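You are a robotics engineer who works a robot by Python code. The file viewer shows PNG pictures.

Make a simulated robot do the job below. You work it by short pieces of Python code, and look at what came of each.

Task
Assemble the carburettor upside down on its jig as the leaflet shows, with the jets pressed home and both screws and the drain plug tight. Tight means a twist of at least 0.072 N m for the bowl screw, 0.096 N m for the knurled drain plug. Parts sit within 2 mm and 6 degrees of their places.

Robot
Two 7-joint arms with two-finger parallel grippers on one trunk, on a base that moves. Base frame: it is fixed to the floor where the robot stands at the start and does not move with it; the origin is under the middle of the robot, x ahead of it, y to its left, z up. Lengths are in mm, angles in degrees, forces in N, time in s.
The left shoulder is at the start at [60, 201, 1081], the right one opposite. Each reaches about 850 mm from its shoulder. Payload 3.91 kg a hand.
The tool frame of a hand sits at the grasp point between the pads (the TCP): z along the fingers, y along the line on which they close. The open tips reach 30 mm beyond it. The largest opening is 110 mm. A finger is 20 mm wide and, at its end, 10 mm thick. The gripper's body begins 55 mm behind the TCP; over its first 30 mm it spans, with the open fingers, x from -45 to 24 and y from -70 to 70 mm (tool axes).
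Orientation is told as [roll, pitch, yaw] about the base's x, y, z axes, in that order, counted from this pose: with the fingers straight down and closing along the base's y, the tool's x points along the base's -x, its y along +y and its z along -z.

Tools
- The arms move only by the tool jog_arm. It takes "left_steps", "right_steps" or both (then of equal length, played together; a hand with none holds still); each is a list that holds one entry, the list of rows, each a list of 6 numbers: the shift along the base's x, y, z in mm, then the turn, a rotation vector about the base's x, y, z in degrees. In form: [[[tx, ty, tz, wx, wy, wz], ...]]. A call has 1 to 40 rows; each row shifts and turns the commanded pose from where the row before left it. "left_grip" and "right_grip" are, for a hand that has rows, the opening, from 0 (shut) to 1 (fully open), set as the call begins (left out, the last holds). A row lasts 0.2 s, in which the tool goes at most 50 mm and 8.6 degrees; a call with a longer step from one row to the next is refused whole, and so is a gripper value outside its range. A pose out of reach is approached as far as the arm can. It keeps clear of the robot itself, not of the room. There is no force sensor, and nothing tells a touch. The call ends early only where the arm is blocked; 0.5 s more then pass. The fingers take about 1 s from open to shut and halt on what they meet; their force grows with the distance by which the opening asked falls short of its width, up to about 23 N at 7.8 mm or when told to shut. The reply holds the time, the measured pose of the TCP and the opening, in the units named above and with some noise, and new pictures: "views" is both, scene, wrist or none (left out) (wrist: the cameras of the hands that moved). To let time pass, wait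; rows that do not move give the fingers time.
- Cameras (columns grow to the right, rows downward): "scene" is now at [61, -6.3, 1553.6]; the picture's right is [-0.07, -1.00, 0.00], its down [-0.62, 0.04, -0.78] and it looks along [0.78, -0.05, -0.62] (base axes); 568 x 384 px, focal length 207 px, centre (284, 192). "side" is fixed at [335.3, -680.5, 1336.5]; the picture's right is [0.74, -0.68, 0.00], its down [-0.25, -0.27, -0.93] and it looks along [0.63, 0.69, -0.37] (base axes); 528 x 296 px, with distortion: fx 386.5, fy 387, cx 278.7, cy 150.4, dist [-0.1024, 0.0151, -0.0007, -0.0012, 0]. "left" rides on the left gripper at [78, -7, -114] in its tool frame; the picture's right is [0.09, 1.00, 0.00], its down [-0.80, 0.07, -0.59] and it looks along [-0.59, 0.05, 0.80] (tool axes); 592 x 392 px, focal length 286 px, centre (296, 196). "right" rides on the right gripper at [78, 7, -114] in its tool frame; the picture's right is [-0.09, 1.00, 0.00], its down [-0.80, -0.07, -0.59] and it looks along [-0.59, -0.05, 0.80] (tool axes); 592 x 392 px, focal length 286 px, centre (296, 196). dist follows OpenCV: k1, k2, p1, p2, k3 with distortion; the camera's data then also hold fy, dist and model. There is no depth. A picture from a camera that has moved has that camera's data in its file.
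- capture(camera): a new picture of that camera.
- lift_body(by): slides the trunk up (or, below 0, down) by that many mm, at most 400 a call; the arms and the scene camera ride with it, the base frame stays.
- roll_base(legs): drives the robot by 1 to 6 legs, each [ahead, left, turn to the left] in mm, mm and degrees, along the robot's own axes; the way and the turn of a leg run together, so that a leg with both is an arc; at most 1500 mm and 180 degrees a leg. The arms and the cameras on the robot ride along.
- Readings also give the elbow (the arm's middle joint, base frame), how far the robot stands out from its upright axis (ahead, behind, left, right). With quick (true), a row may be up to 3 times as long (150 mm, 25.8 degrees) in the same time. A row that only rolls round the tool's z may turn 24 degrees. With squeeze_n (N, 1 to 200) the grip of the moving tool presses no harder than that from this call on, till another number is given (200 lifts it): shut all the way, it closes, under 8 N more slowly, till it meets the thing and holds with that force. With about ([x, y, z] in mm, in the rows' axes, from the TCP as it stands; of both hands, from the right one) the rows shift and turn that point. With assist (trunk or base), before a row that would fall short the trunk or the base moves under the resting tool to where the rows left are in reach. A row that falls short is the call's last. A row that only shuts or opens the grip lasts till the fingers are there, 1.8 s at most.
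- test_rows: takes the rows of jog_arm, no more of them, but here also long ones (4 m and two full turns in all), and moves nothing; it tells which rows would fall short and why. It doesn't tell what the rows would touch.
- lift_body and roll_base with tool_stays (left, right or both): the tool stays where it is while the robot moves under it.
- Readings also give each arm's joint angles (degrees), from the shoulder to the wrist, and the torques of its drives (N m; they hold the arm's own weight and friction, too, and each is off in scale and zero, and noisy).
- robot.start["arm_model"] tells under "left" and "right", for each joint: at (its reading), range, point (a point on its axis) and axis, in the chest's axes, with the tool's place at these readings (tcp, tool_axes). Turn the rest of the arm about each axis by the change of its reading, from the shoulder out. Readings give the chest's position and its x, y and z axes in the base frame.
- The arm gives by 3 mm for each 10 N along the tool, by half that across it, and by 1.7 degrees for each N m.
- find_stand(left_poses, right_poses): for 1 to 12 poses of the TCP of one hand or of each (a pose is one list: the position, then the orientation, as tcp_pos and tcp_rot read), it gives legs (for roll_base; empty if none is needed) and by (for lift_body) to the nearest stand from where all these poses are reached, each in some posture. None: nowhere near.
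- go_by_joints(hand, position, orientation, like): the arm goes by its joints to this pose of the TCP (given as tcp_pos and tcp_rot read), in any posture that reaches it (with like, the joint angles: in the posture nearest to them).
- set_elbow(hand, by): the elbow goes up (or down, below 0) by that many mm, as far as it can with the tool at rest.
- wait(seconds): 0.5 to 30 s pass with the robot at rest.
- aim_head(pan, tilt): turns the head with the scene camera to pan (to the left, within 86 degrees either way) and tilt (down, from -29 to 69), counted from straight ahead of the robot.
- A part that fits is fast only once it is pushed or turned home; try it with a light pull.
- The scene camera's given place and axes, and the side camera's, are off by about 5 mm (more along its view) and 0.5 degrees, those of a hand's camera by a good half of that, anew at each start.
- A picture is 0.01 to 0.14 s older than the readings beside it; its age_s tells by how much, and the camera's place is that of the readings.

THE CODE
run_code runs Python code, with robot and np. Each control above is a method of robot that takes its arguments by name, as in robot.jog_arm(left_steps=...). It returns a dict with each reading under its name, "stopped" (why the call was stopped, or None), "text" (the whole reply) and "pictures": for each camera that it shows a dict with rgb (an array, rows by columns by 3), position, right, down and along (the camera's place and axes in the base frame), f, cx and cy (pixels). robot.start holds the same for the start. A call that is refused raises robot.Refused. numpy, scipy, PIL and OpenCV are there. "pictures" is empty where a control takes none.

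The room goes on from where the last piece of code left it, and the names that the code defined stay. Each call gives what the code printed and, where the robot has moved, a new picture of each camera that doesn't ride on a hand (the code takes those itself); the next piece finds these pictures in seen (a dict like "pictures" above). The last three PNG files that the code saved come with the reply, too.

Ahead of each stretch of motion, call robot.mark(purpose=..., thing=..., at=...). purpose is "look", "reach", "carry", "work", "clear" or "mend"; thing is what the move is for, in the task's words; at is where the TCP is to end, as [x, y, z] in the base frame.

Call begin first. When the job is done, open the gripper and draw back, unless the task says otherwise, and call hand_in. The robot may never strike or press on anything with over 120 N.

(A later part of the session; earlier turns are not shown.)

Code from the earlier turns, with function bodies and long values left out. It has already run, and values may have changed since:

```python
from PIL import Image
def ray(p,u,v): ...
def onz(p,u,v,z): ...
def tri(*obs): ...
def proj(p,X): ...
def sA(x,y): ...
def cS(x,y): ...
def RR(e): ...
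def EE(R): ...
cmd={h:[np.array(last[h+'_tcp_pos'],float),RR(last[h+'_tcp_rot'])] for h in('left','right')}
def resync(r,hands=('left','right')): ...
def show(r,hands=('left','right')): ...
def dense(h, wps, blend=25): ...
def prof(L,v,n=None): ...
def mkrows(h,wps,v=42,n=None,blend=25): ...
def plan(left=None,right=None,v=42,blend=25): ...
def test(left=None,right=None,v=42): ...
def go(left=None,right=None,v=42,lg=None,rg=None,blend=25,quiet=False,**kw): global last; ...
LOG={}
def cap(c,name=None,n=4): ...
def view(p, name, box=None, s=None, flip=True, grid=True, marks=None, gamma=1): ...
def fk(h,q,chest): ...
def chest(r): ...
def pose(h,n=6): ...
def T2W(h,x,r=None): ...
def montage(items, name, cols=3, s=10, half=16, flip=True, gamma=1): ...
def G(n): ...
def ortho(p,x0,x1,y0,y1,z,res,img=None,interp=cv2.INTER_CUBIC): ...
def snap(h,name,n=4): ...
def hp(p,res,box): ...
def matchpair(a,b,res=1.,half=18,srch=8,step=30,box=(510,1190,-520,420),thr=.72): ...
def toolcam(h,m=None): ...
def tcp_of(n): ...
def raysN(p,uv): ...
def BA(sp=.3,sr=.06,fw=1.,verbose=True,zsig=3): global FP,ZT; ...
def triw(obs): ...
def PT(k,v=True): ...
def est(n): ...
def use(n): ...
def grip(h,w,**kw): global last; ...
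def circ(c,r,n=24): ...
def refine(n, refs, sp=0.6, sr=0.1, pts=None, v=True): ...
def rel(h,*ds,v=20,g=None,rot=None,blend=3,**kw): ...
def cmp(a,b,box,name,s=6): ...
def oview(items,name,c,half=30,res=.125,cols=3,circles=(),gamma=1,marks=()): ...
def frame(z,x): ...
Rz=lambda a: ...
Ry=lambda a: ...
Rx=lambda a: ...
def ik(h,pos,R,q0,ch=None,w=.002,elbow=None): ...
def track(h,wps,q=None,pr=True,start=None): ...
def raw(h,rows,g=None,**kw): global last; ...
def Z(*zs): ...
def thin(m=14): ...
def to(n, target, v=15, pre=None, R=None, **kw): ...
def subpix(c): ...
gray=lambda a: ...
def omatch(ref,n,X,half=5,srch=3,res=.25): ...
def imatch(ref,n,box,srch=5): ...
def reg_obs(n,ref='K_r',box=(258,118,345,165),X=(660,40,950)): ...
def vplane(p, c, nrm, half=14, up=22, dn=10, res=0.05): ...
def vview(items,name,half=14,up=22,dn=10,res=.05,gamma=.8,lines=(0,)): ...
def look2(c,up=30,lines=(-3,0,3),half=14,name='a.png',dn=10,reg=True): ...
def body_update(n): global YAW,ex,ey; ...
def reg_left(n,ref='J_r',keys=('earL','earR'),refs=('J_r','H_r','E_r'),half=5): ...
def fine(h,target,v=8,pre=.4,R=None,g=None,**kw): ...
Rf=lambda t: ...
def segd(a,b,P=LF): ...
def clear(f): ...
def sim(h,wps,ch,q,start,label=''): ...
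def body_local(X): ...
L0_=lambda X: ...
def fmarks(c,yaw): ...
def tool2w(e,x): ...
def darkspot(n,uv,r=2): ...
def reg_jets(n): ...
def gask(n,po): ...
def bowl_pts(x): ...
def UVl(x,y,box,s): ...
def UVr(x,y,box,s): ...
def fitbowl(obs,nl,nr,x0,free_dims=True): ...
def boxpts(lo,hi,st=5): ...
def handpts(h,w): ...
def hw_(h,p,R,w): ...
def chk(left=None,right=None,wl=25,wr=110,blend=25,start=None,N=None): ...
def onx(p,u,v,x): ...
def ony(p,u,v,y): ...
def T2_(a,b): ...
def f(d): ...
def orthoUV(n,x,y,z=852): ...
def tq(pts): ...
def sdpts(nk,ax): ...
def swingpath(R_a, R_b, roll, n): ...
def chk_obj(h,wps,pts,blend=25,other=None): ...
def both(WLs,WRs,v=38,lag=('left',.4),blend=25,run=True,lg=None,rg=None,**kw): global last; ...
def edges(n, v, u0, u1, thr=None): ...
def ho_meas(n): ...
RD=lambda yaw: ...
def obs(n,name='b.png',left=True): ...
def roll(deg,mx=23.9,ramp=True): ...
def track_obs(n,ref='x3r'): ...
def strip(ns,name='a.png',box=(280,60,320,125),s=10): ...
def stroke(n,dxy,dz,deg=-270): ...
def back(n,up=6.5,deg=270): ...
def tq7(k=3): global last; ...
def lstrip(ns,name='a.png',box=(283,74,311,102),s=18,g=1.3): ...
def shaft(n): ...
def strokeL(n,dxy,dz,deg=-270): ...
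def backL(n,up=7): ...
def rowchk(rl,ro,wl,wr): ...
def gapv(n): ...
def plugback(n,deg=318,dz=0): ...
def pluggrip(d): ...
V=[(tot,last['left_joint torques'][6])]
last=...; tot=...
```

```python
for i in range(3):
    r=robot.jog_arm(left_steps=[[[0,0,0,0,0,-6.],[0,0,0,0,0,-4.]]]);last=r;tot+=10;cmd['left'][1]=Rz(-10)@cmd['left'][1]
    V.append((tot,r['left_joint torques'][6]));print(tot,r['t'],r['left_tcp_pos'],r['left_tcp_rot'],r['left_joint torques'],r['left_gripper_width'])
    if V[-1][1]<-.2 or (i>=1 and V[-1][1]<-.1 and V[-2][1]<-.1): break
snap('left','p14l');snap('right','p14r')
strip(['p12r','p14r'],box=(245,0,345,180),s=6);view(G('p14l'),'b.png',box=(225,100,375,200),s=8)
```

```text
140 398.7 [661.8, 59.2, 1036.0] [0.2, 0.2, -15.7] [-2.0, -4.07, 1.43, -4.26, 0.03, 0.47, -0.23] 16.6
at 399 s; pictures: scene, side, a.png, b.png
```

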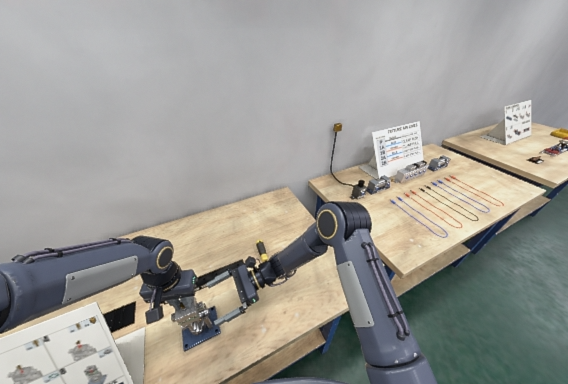

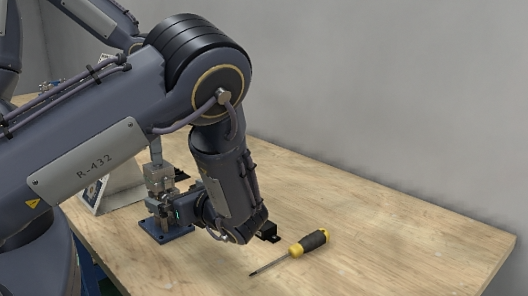

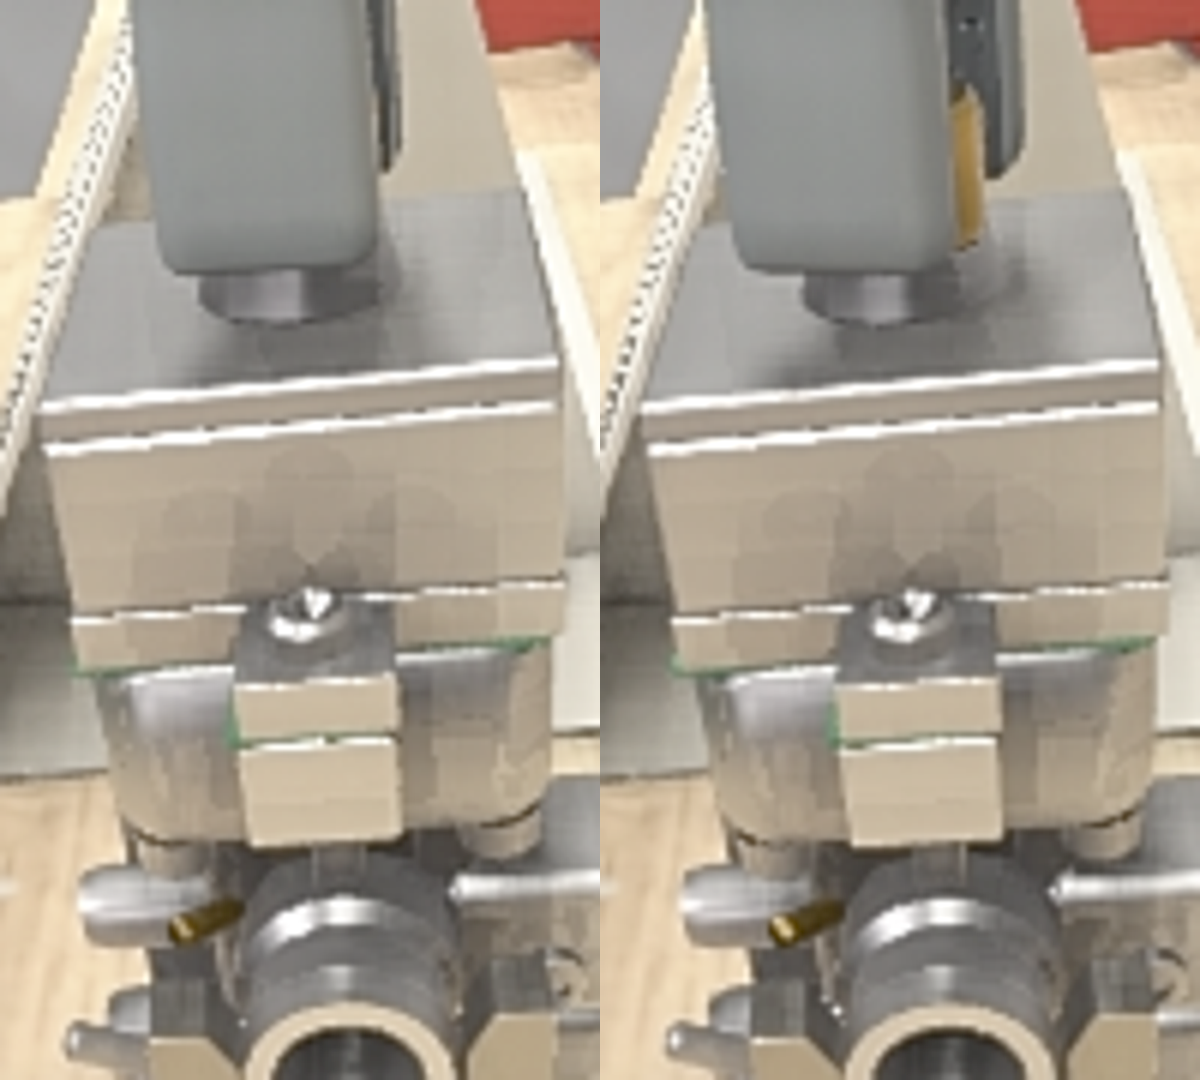

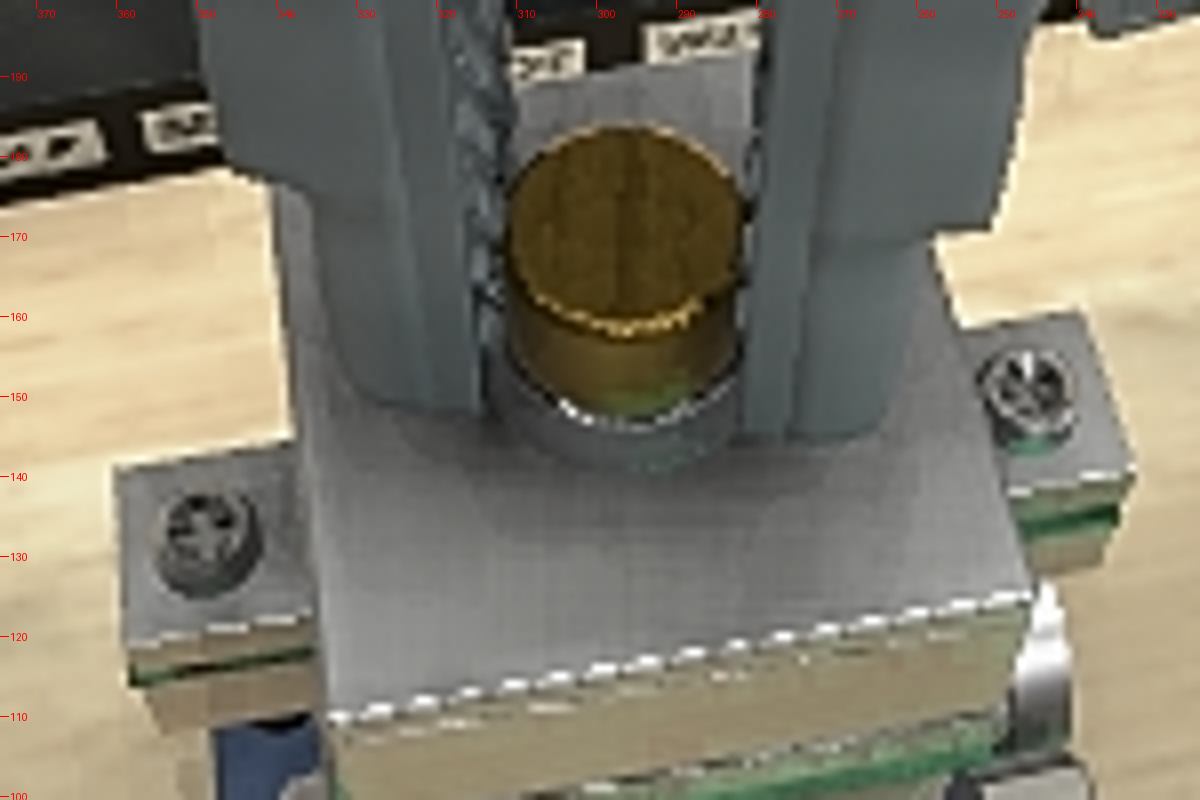

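```python
robot.mark(purpose="clear",thing="knurled drain plug",at=[660,60,1150])
raw('left',[[0,0,.8,0,0,.4]]+Z(0,0),g=44)
rel('left',[0,0,34],v=17,quiet=True)
snap('left','f1l',n=6);snap('right','f1r',n=6)
view(G('f1l'),'a.png',box=(215,60,385,170),s=8);view(G('f1r'),'b.png',box=(235,0,375,250),s=4,flip=False)
strip(['s1r','p1r','f1r'],'c.png',box=(245,0,365,245),s=4)
```

```text
left [ 661.4   59.2 1036.2] [  0.2   0.2 -15.8] w 44.5 q [  1.1   9.7  -1.2 124.1 -27.   48.9  20.7] elb [467.4, 199.7, 1446.3]
t 399.5 stopped None chest [252.9, -59.5, 1135.9] base [244.9, -59.9, -20.3]
at 401 s; pictures: scene, side, a.png, b.png, c.png
```

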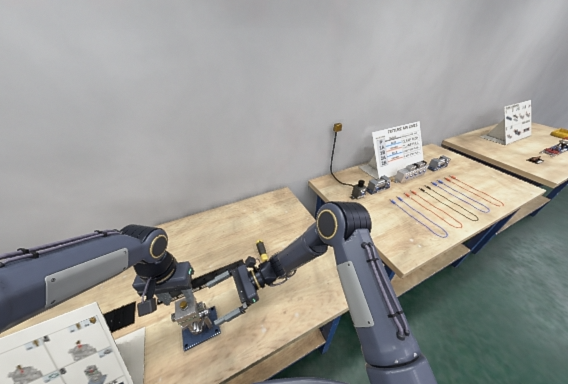

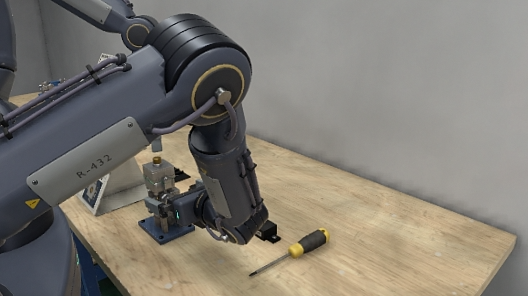

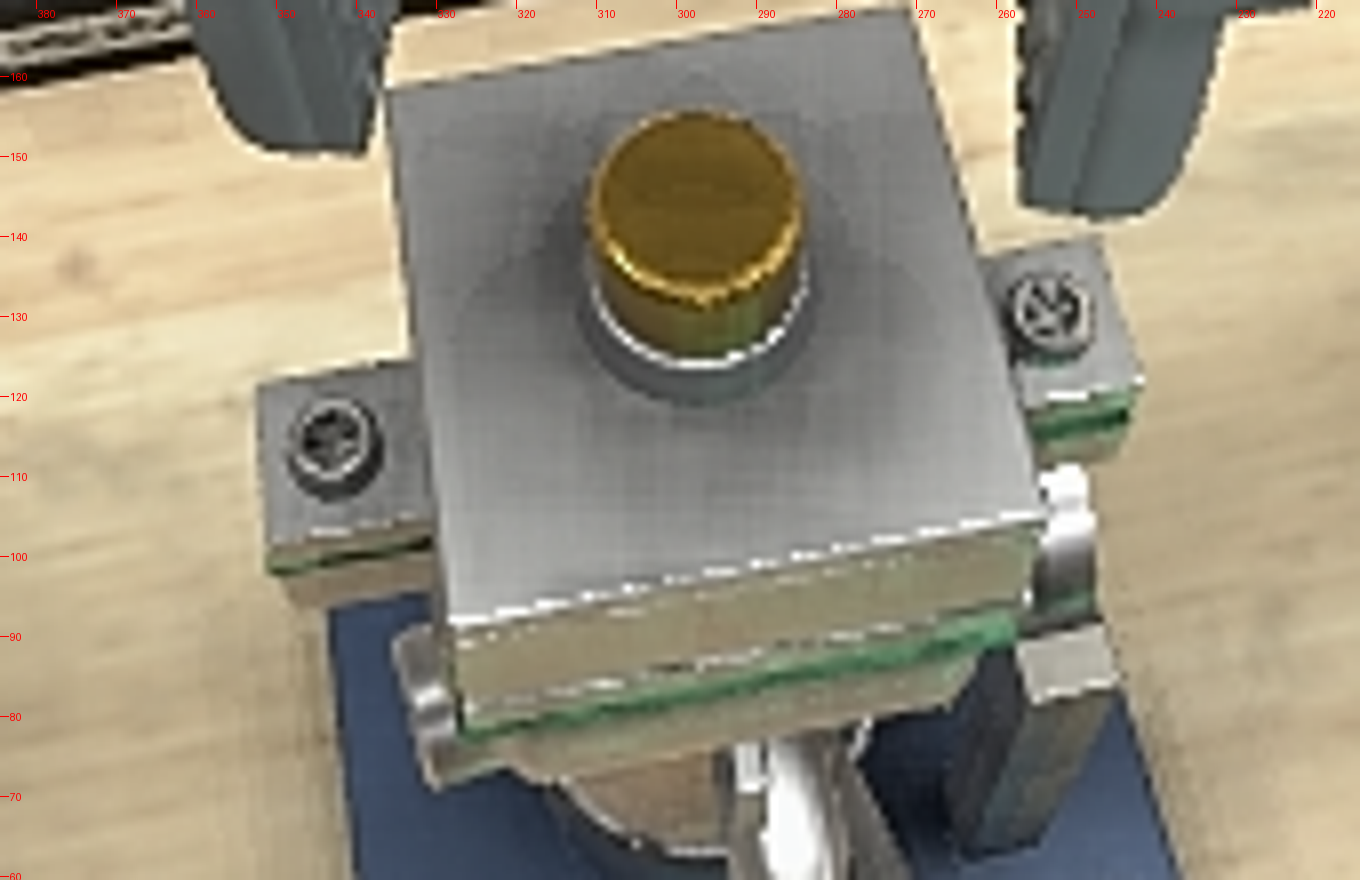

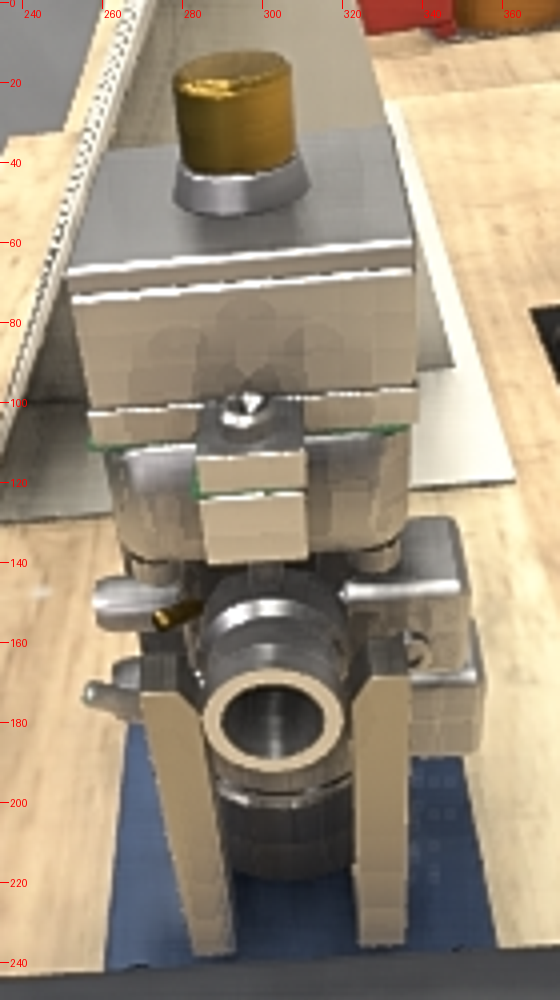

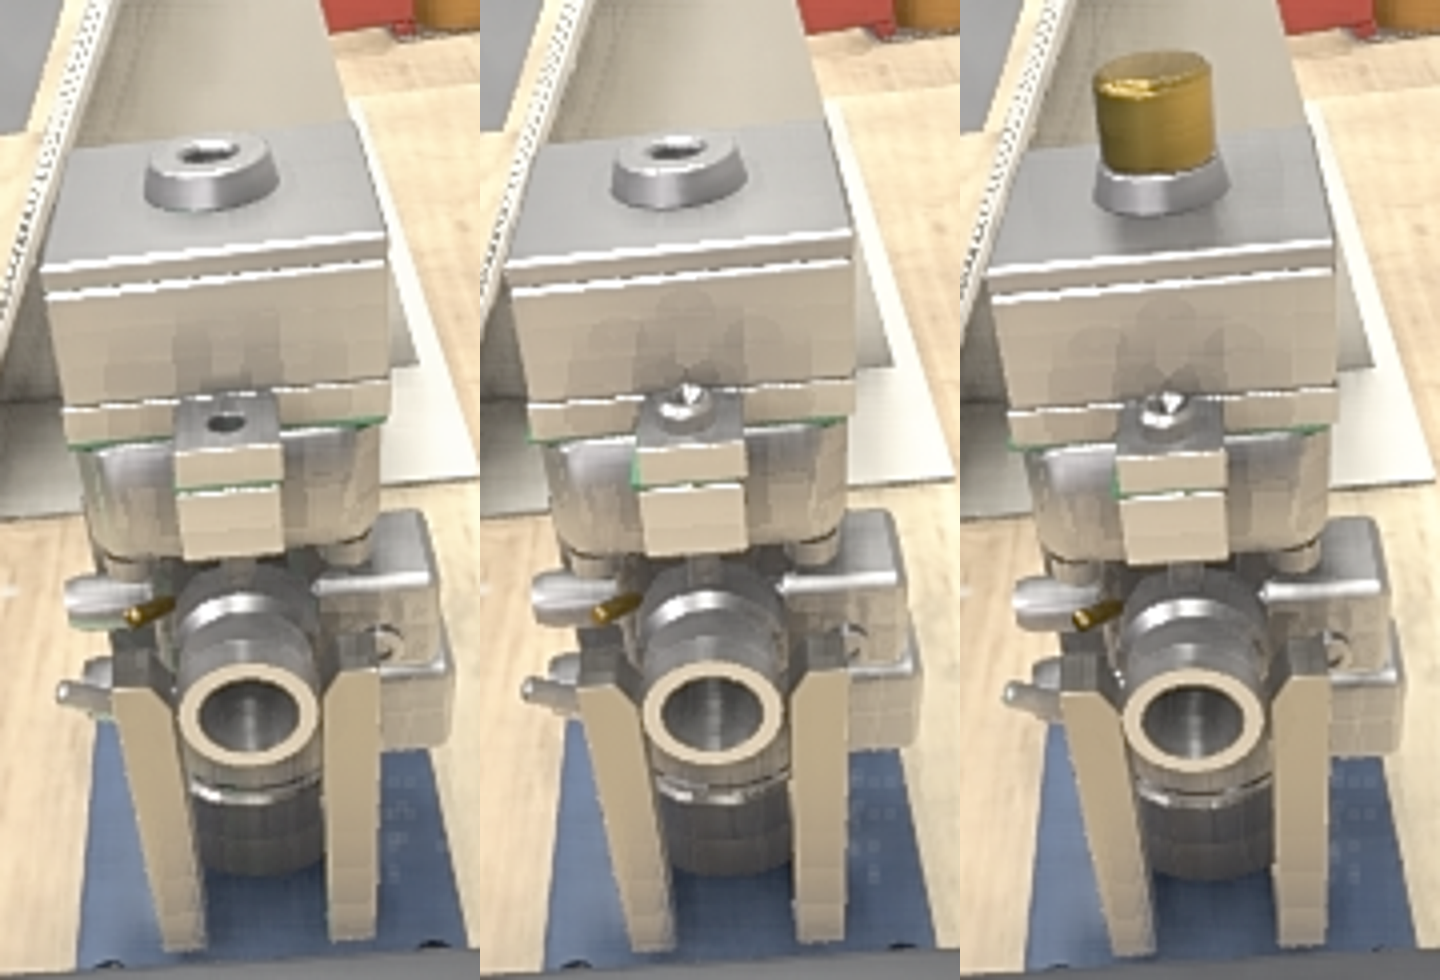

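```python
WL=[(cmd['left'][0]+[0,0,50],None),([640,70,1200],None)]
WR=[(cmd['right'][0]+[0,-60,10],None),([630,-170,1050],None)]
chk(left=WL,right=WR,wl=110,wr=110);sim('left',WL,chest(last),last['left_joint angles'],cmd['left'])
r=test(left=WL,right=WR)
if r['text']=='every row is in reach':
    robot.mark(purpose="clear",thing="carburettor",at=[640,70,1200])
    go(left=WL,right=WR,v=28,lg=110,rg=110)
    snap('left','f2l');snap('right','f2r');cap('side','f2d')
    view(G('f2l'),'a.png',s=2);view(G('f2r'),'b.png',s=2,flip=False)
    A=Image.fromarray(np.vstack([LOG['0side']['rgb'][60:296,40:400],LOG['f2d']['rgb'][60:296,40:400]]));A.resize((A.width*2,A.height*2),Image.BICUBIC).save('c.png')
```

```text
{'lbowl': (47.8, 0.0), 'lboss': (56.5, 0.0), 'rbowl': (45.0, 0.0), 'rears': (48.9, 0.0), 'rjig': (15.2, 0.0), 'hands': (79.9, 0.0)}
 q [ -4.1  -7.1   4.5 109.  -19.5  81.7  16.6] err 0.0 elb [ 378.8  234.8 1449.9] {'up': 255, 'elb': 361, 'fore': 190, 'wr': 125, 'cam': 158, 'body': 95} q7rng 17.0 19.0
every row is in reach
left [ 640.1   68.6 1199. ] [  0.   -0.1 -15.6] w 109.9 q [ -4.3  -7.4   4.5 109.3 -19.5  81.5  16.8] elb [375.2, 235.5, 1451.0]
right [ 630.2 -169.4 1049.6] [ -0.9  80.  -89.4] w 109.6 q [ -7.6  50.6  -6.3 101.5  61.5  77.8  33.4] elb [466.4, -396.6, 1348.6]
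t 403.4 stopped None chest [252.5, -59.8, 1136.1] base [244.9, -59.9, -20.3]
 err [ 0.1 -1.4 -1. ]
 err [ 0.2  0.6 -0.4]
at 403 s; pictures: scene, side, a.png, b.png, c.png
```

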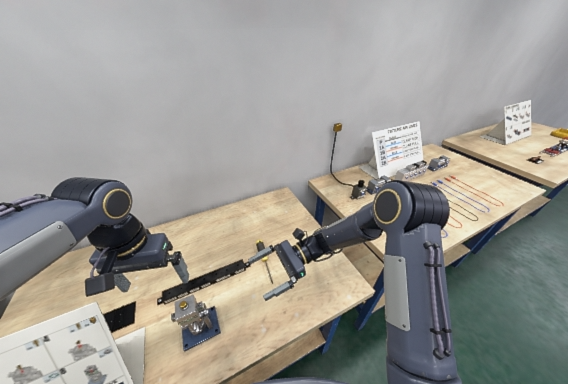

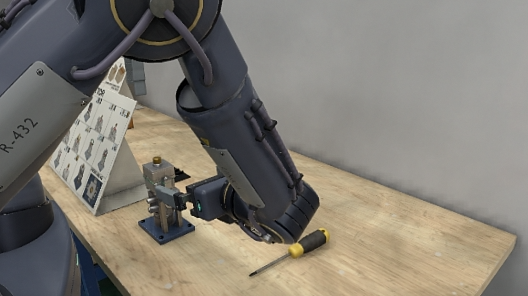

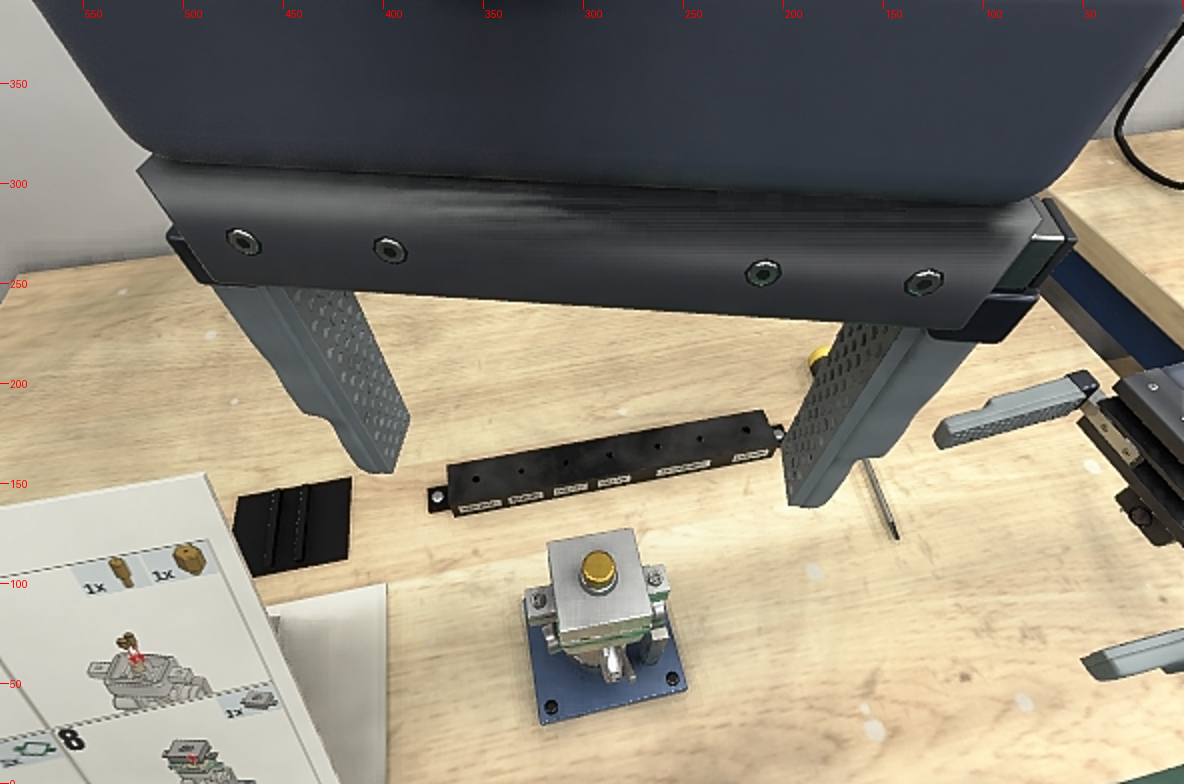

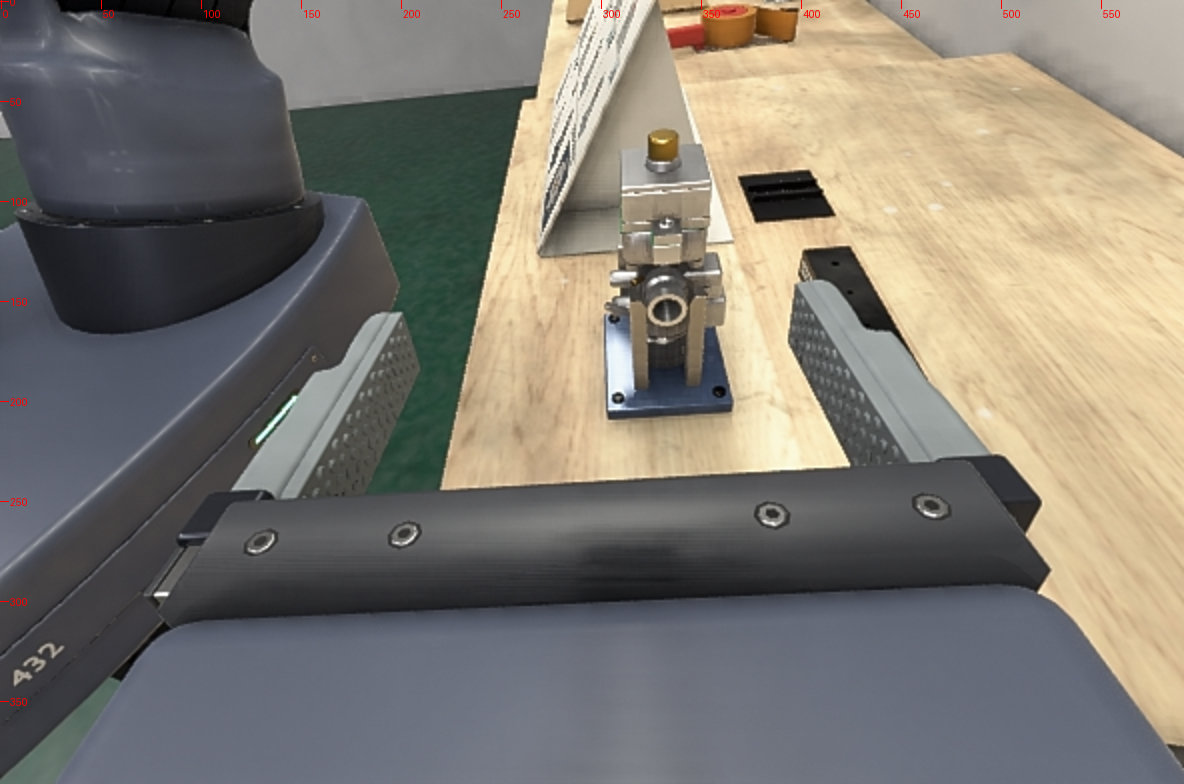

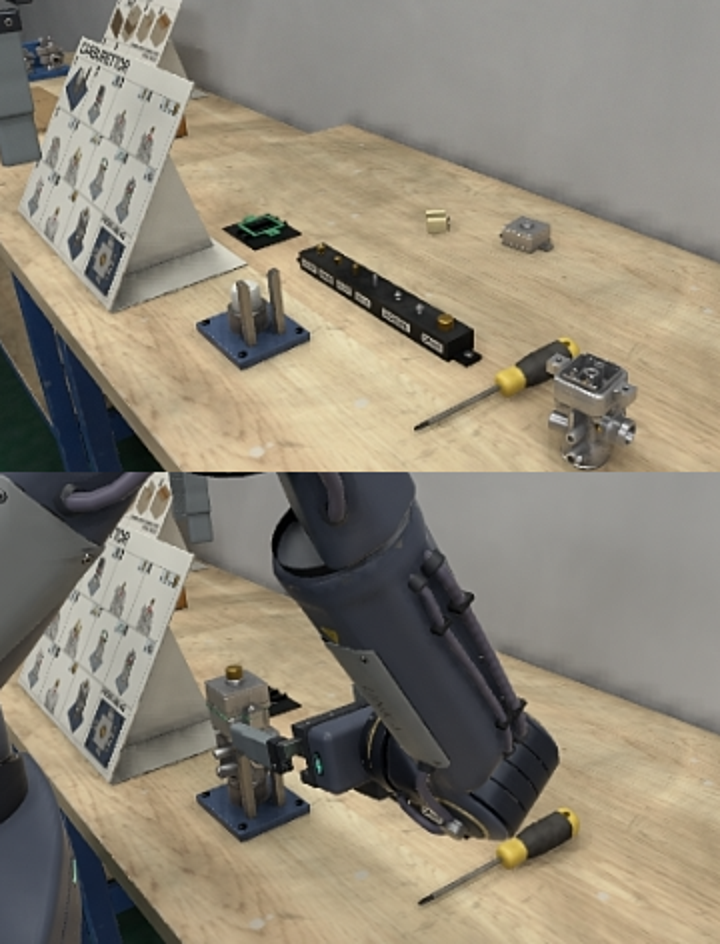

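Request:
hand_in()

```text
Handed in.
```

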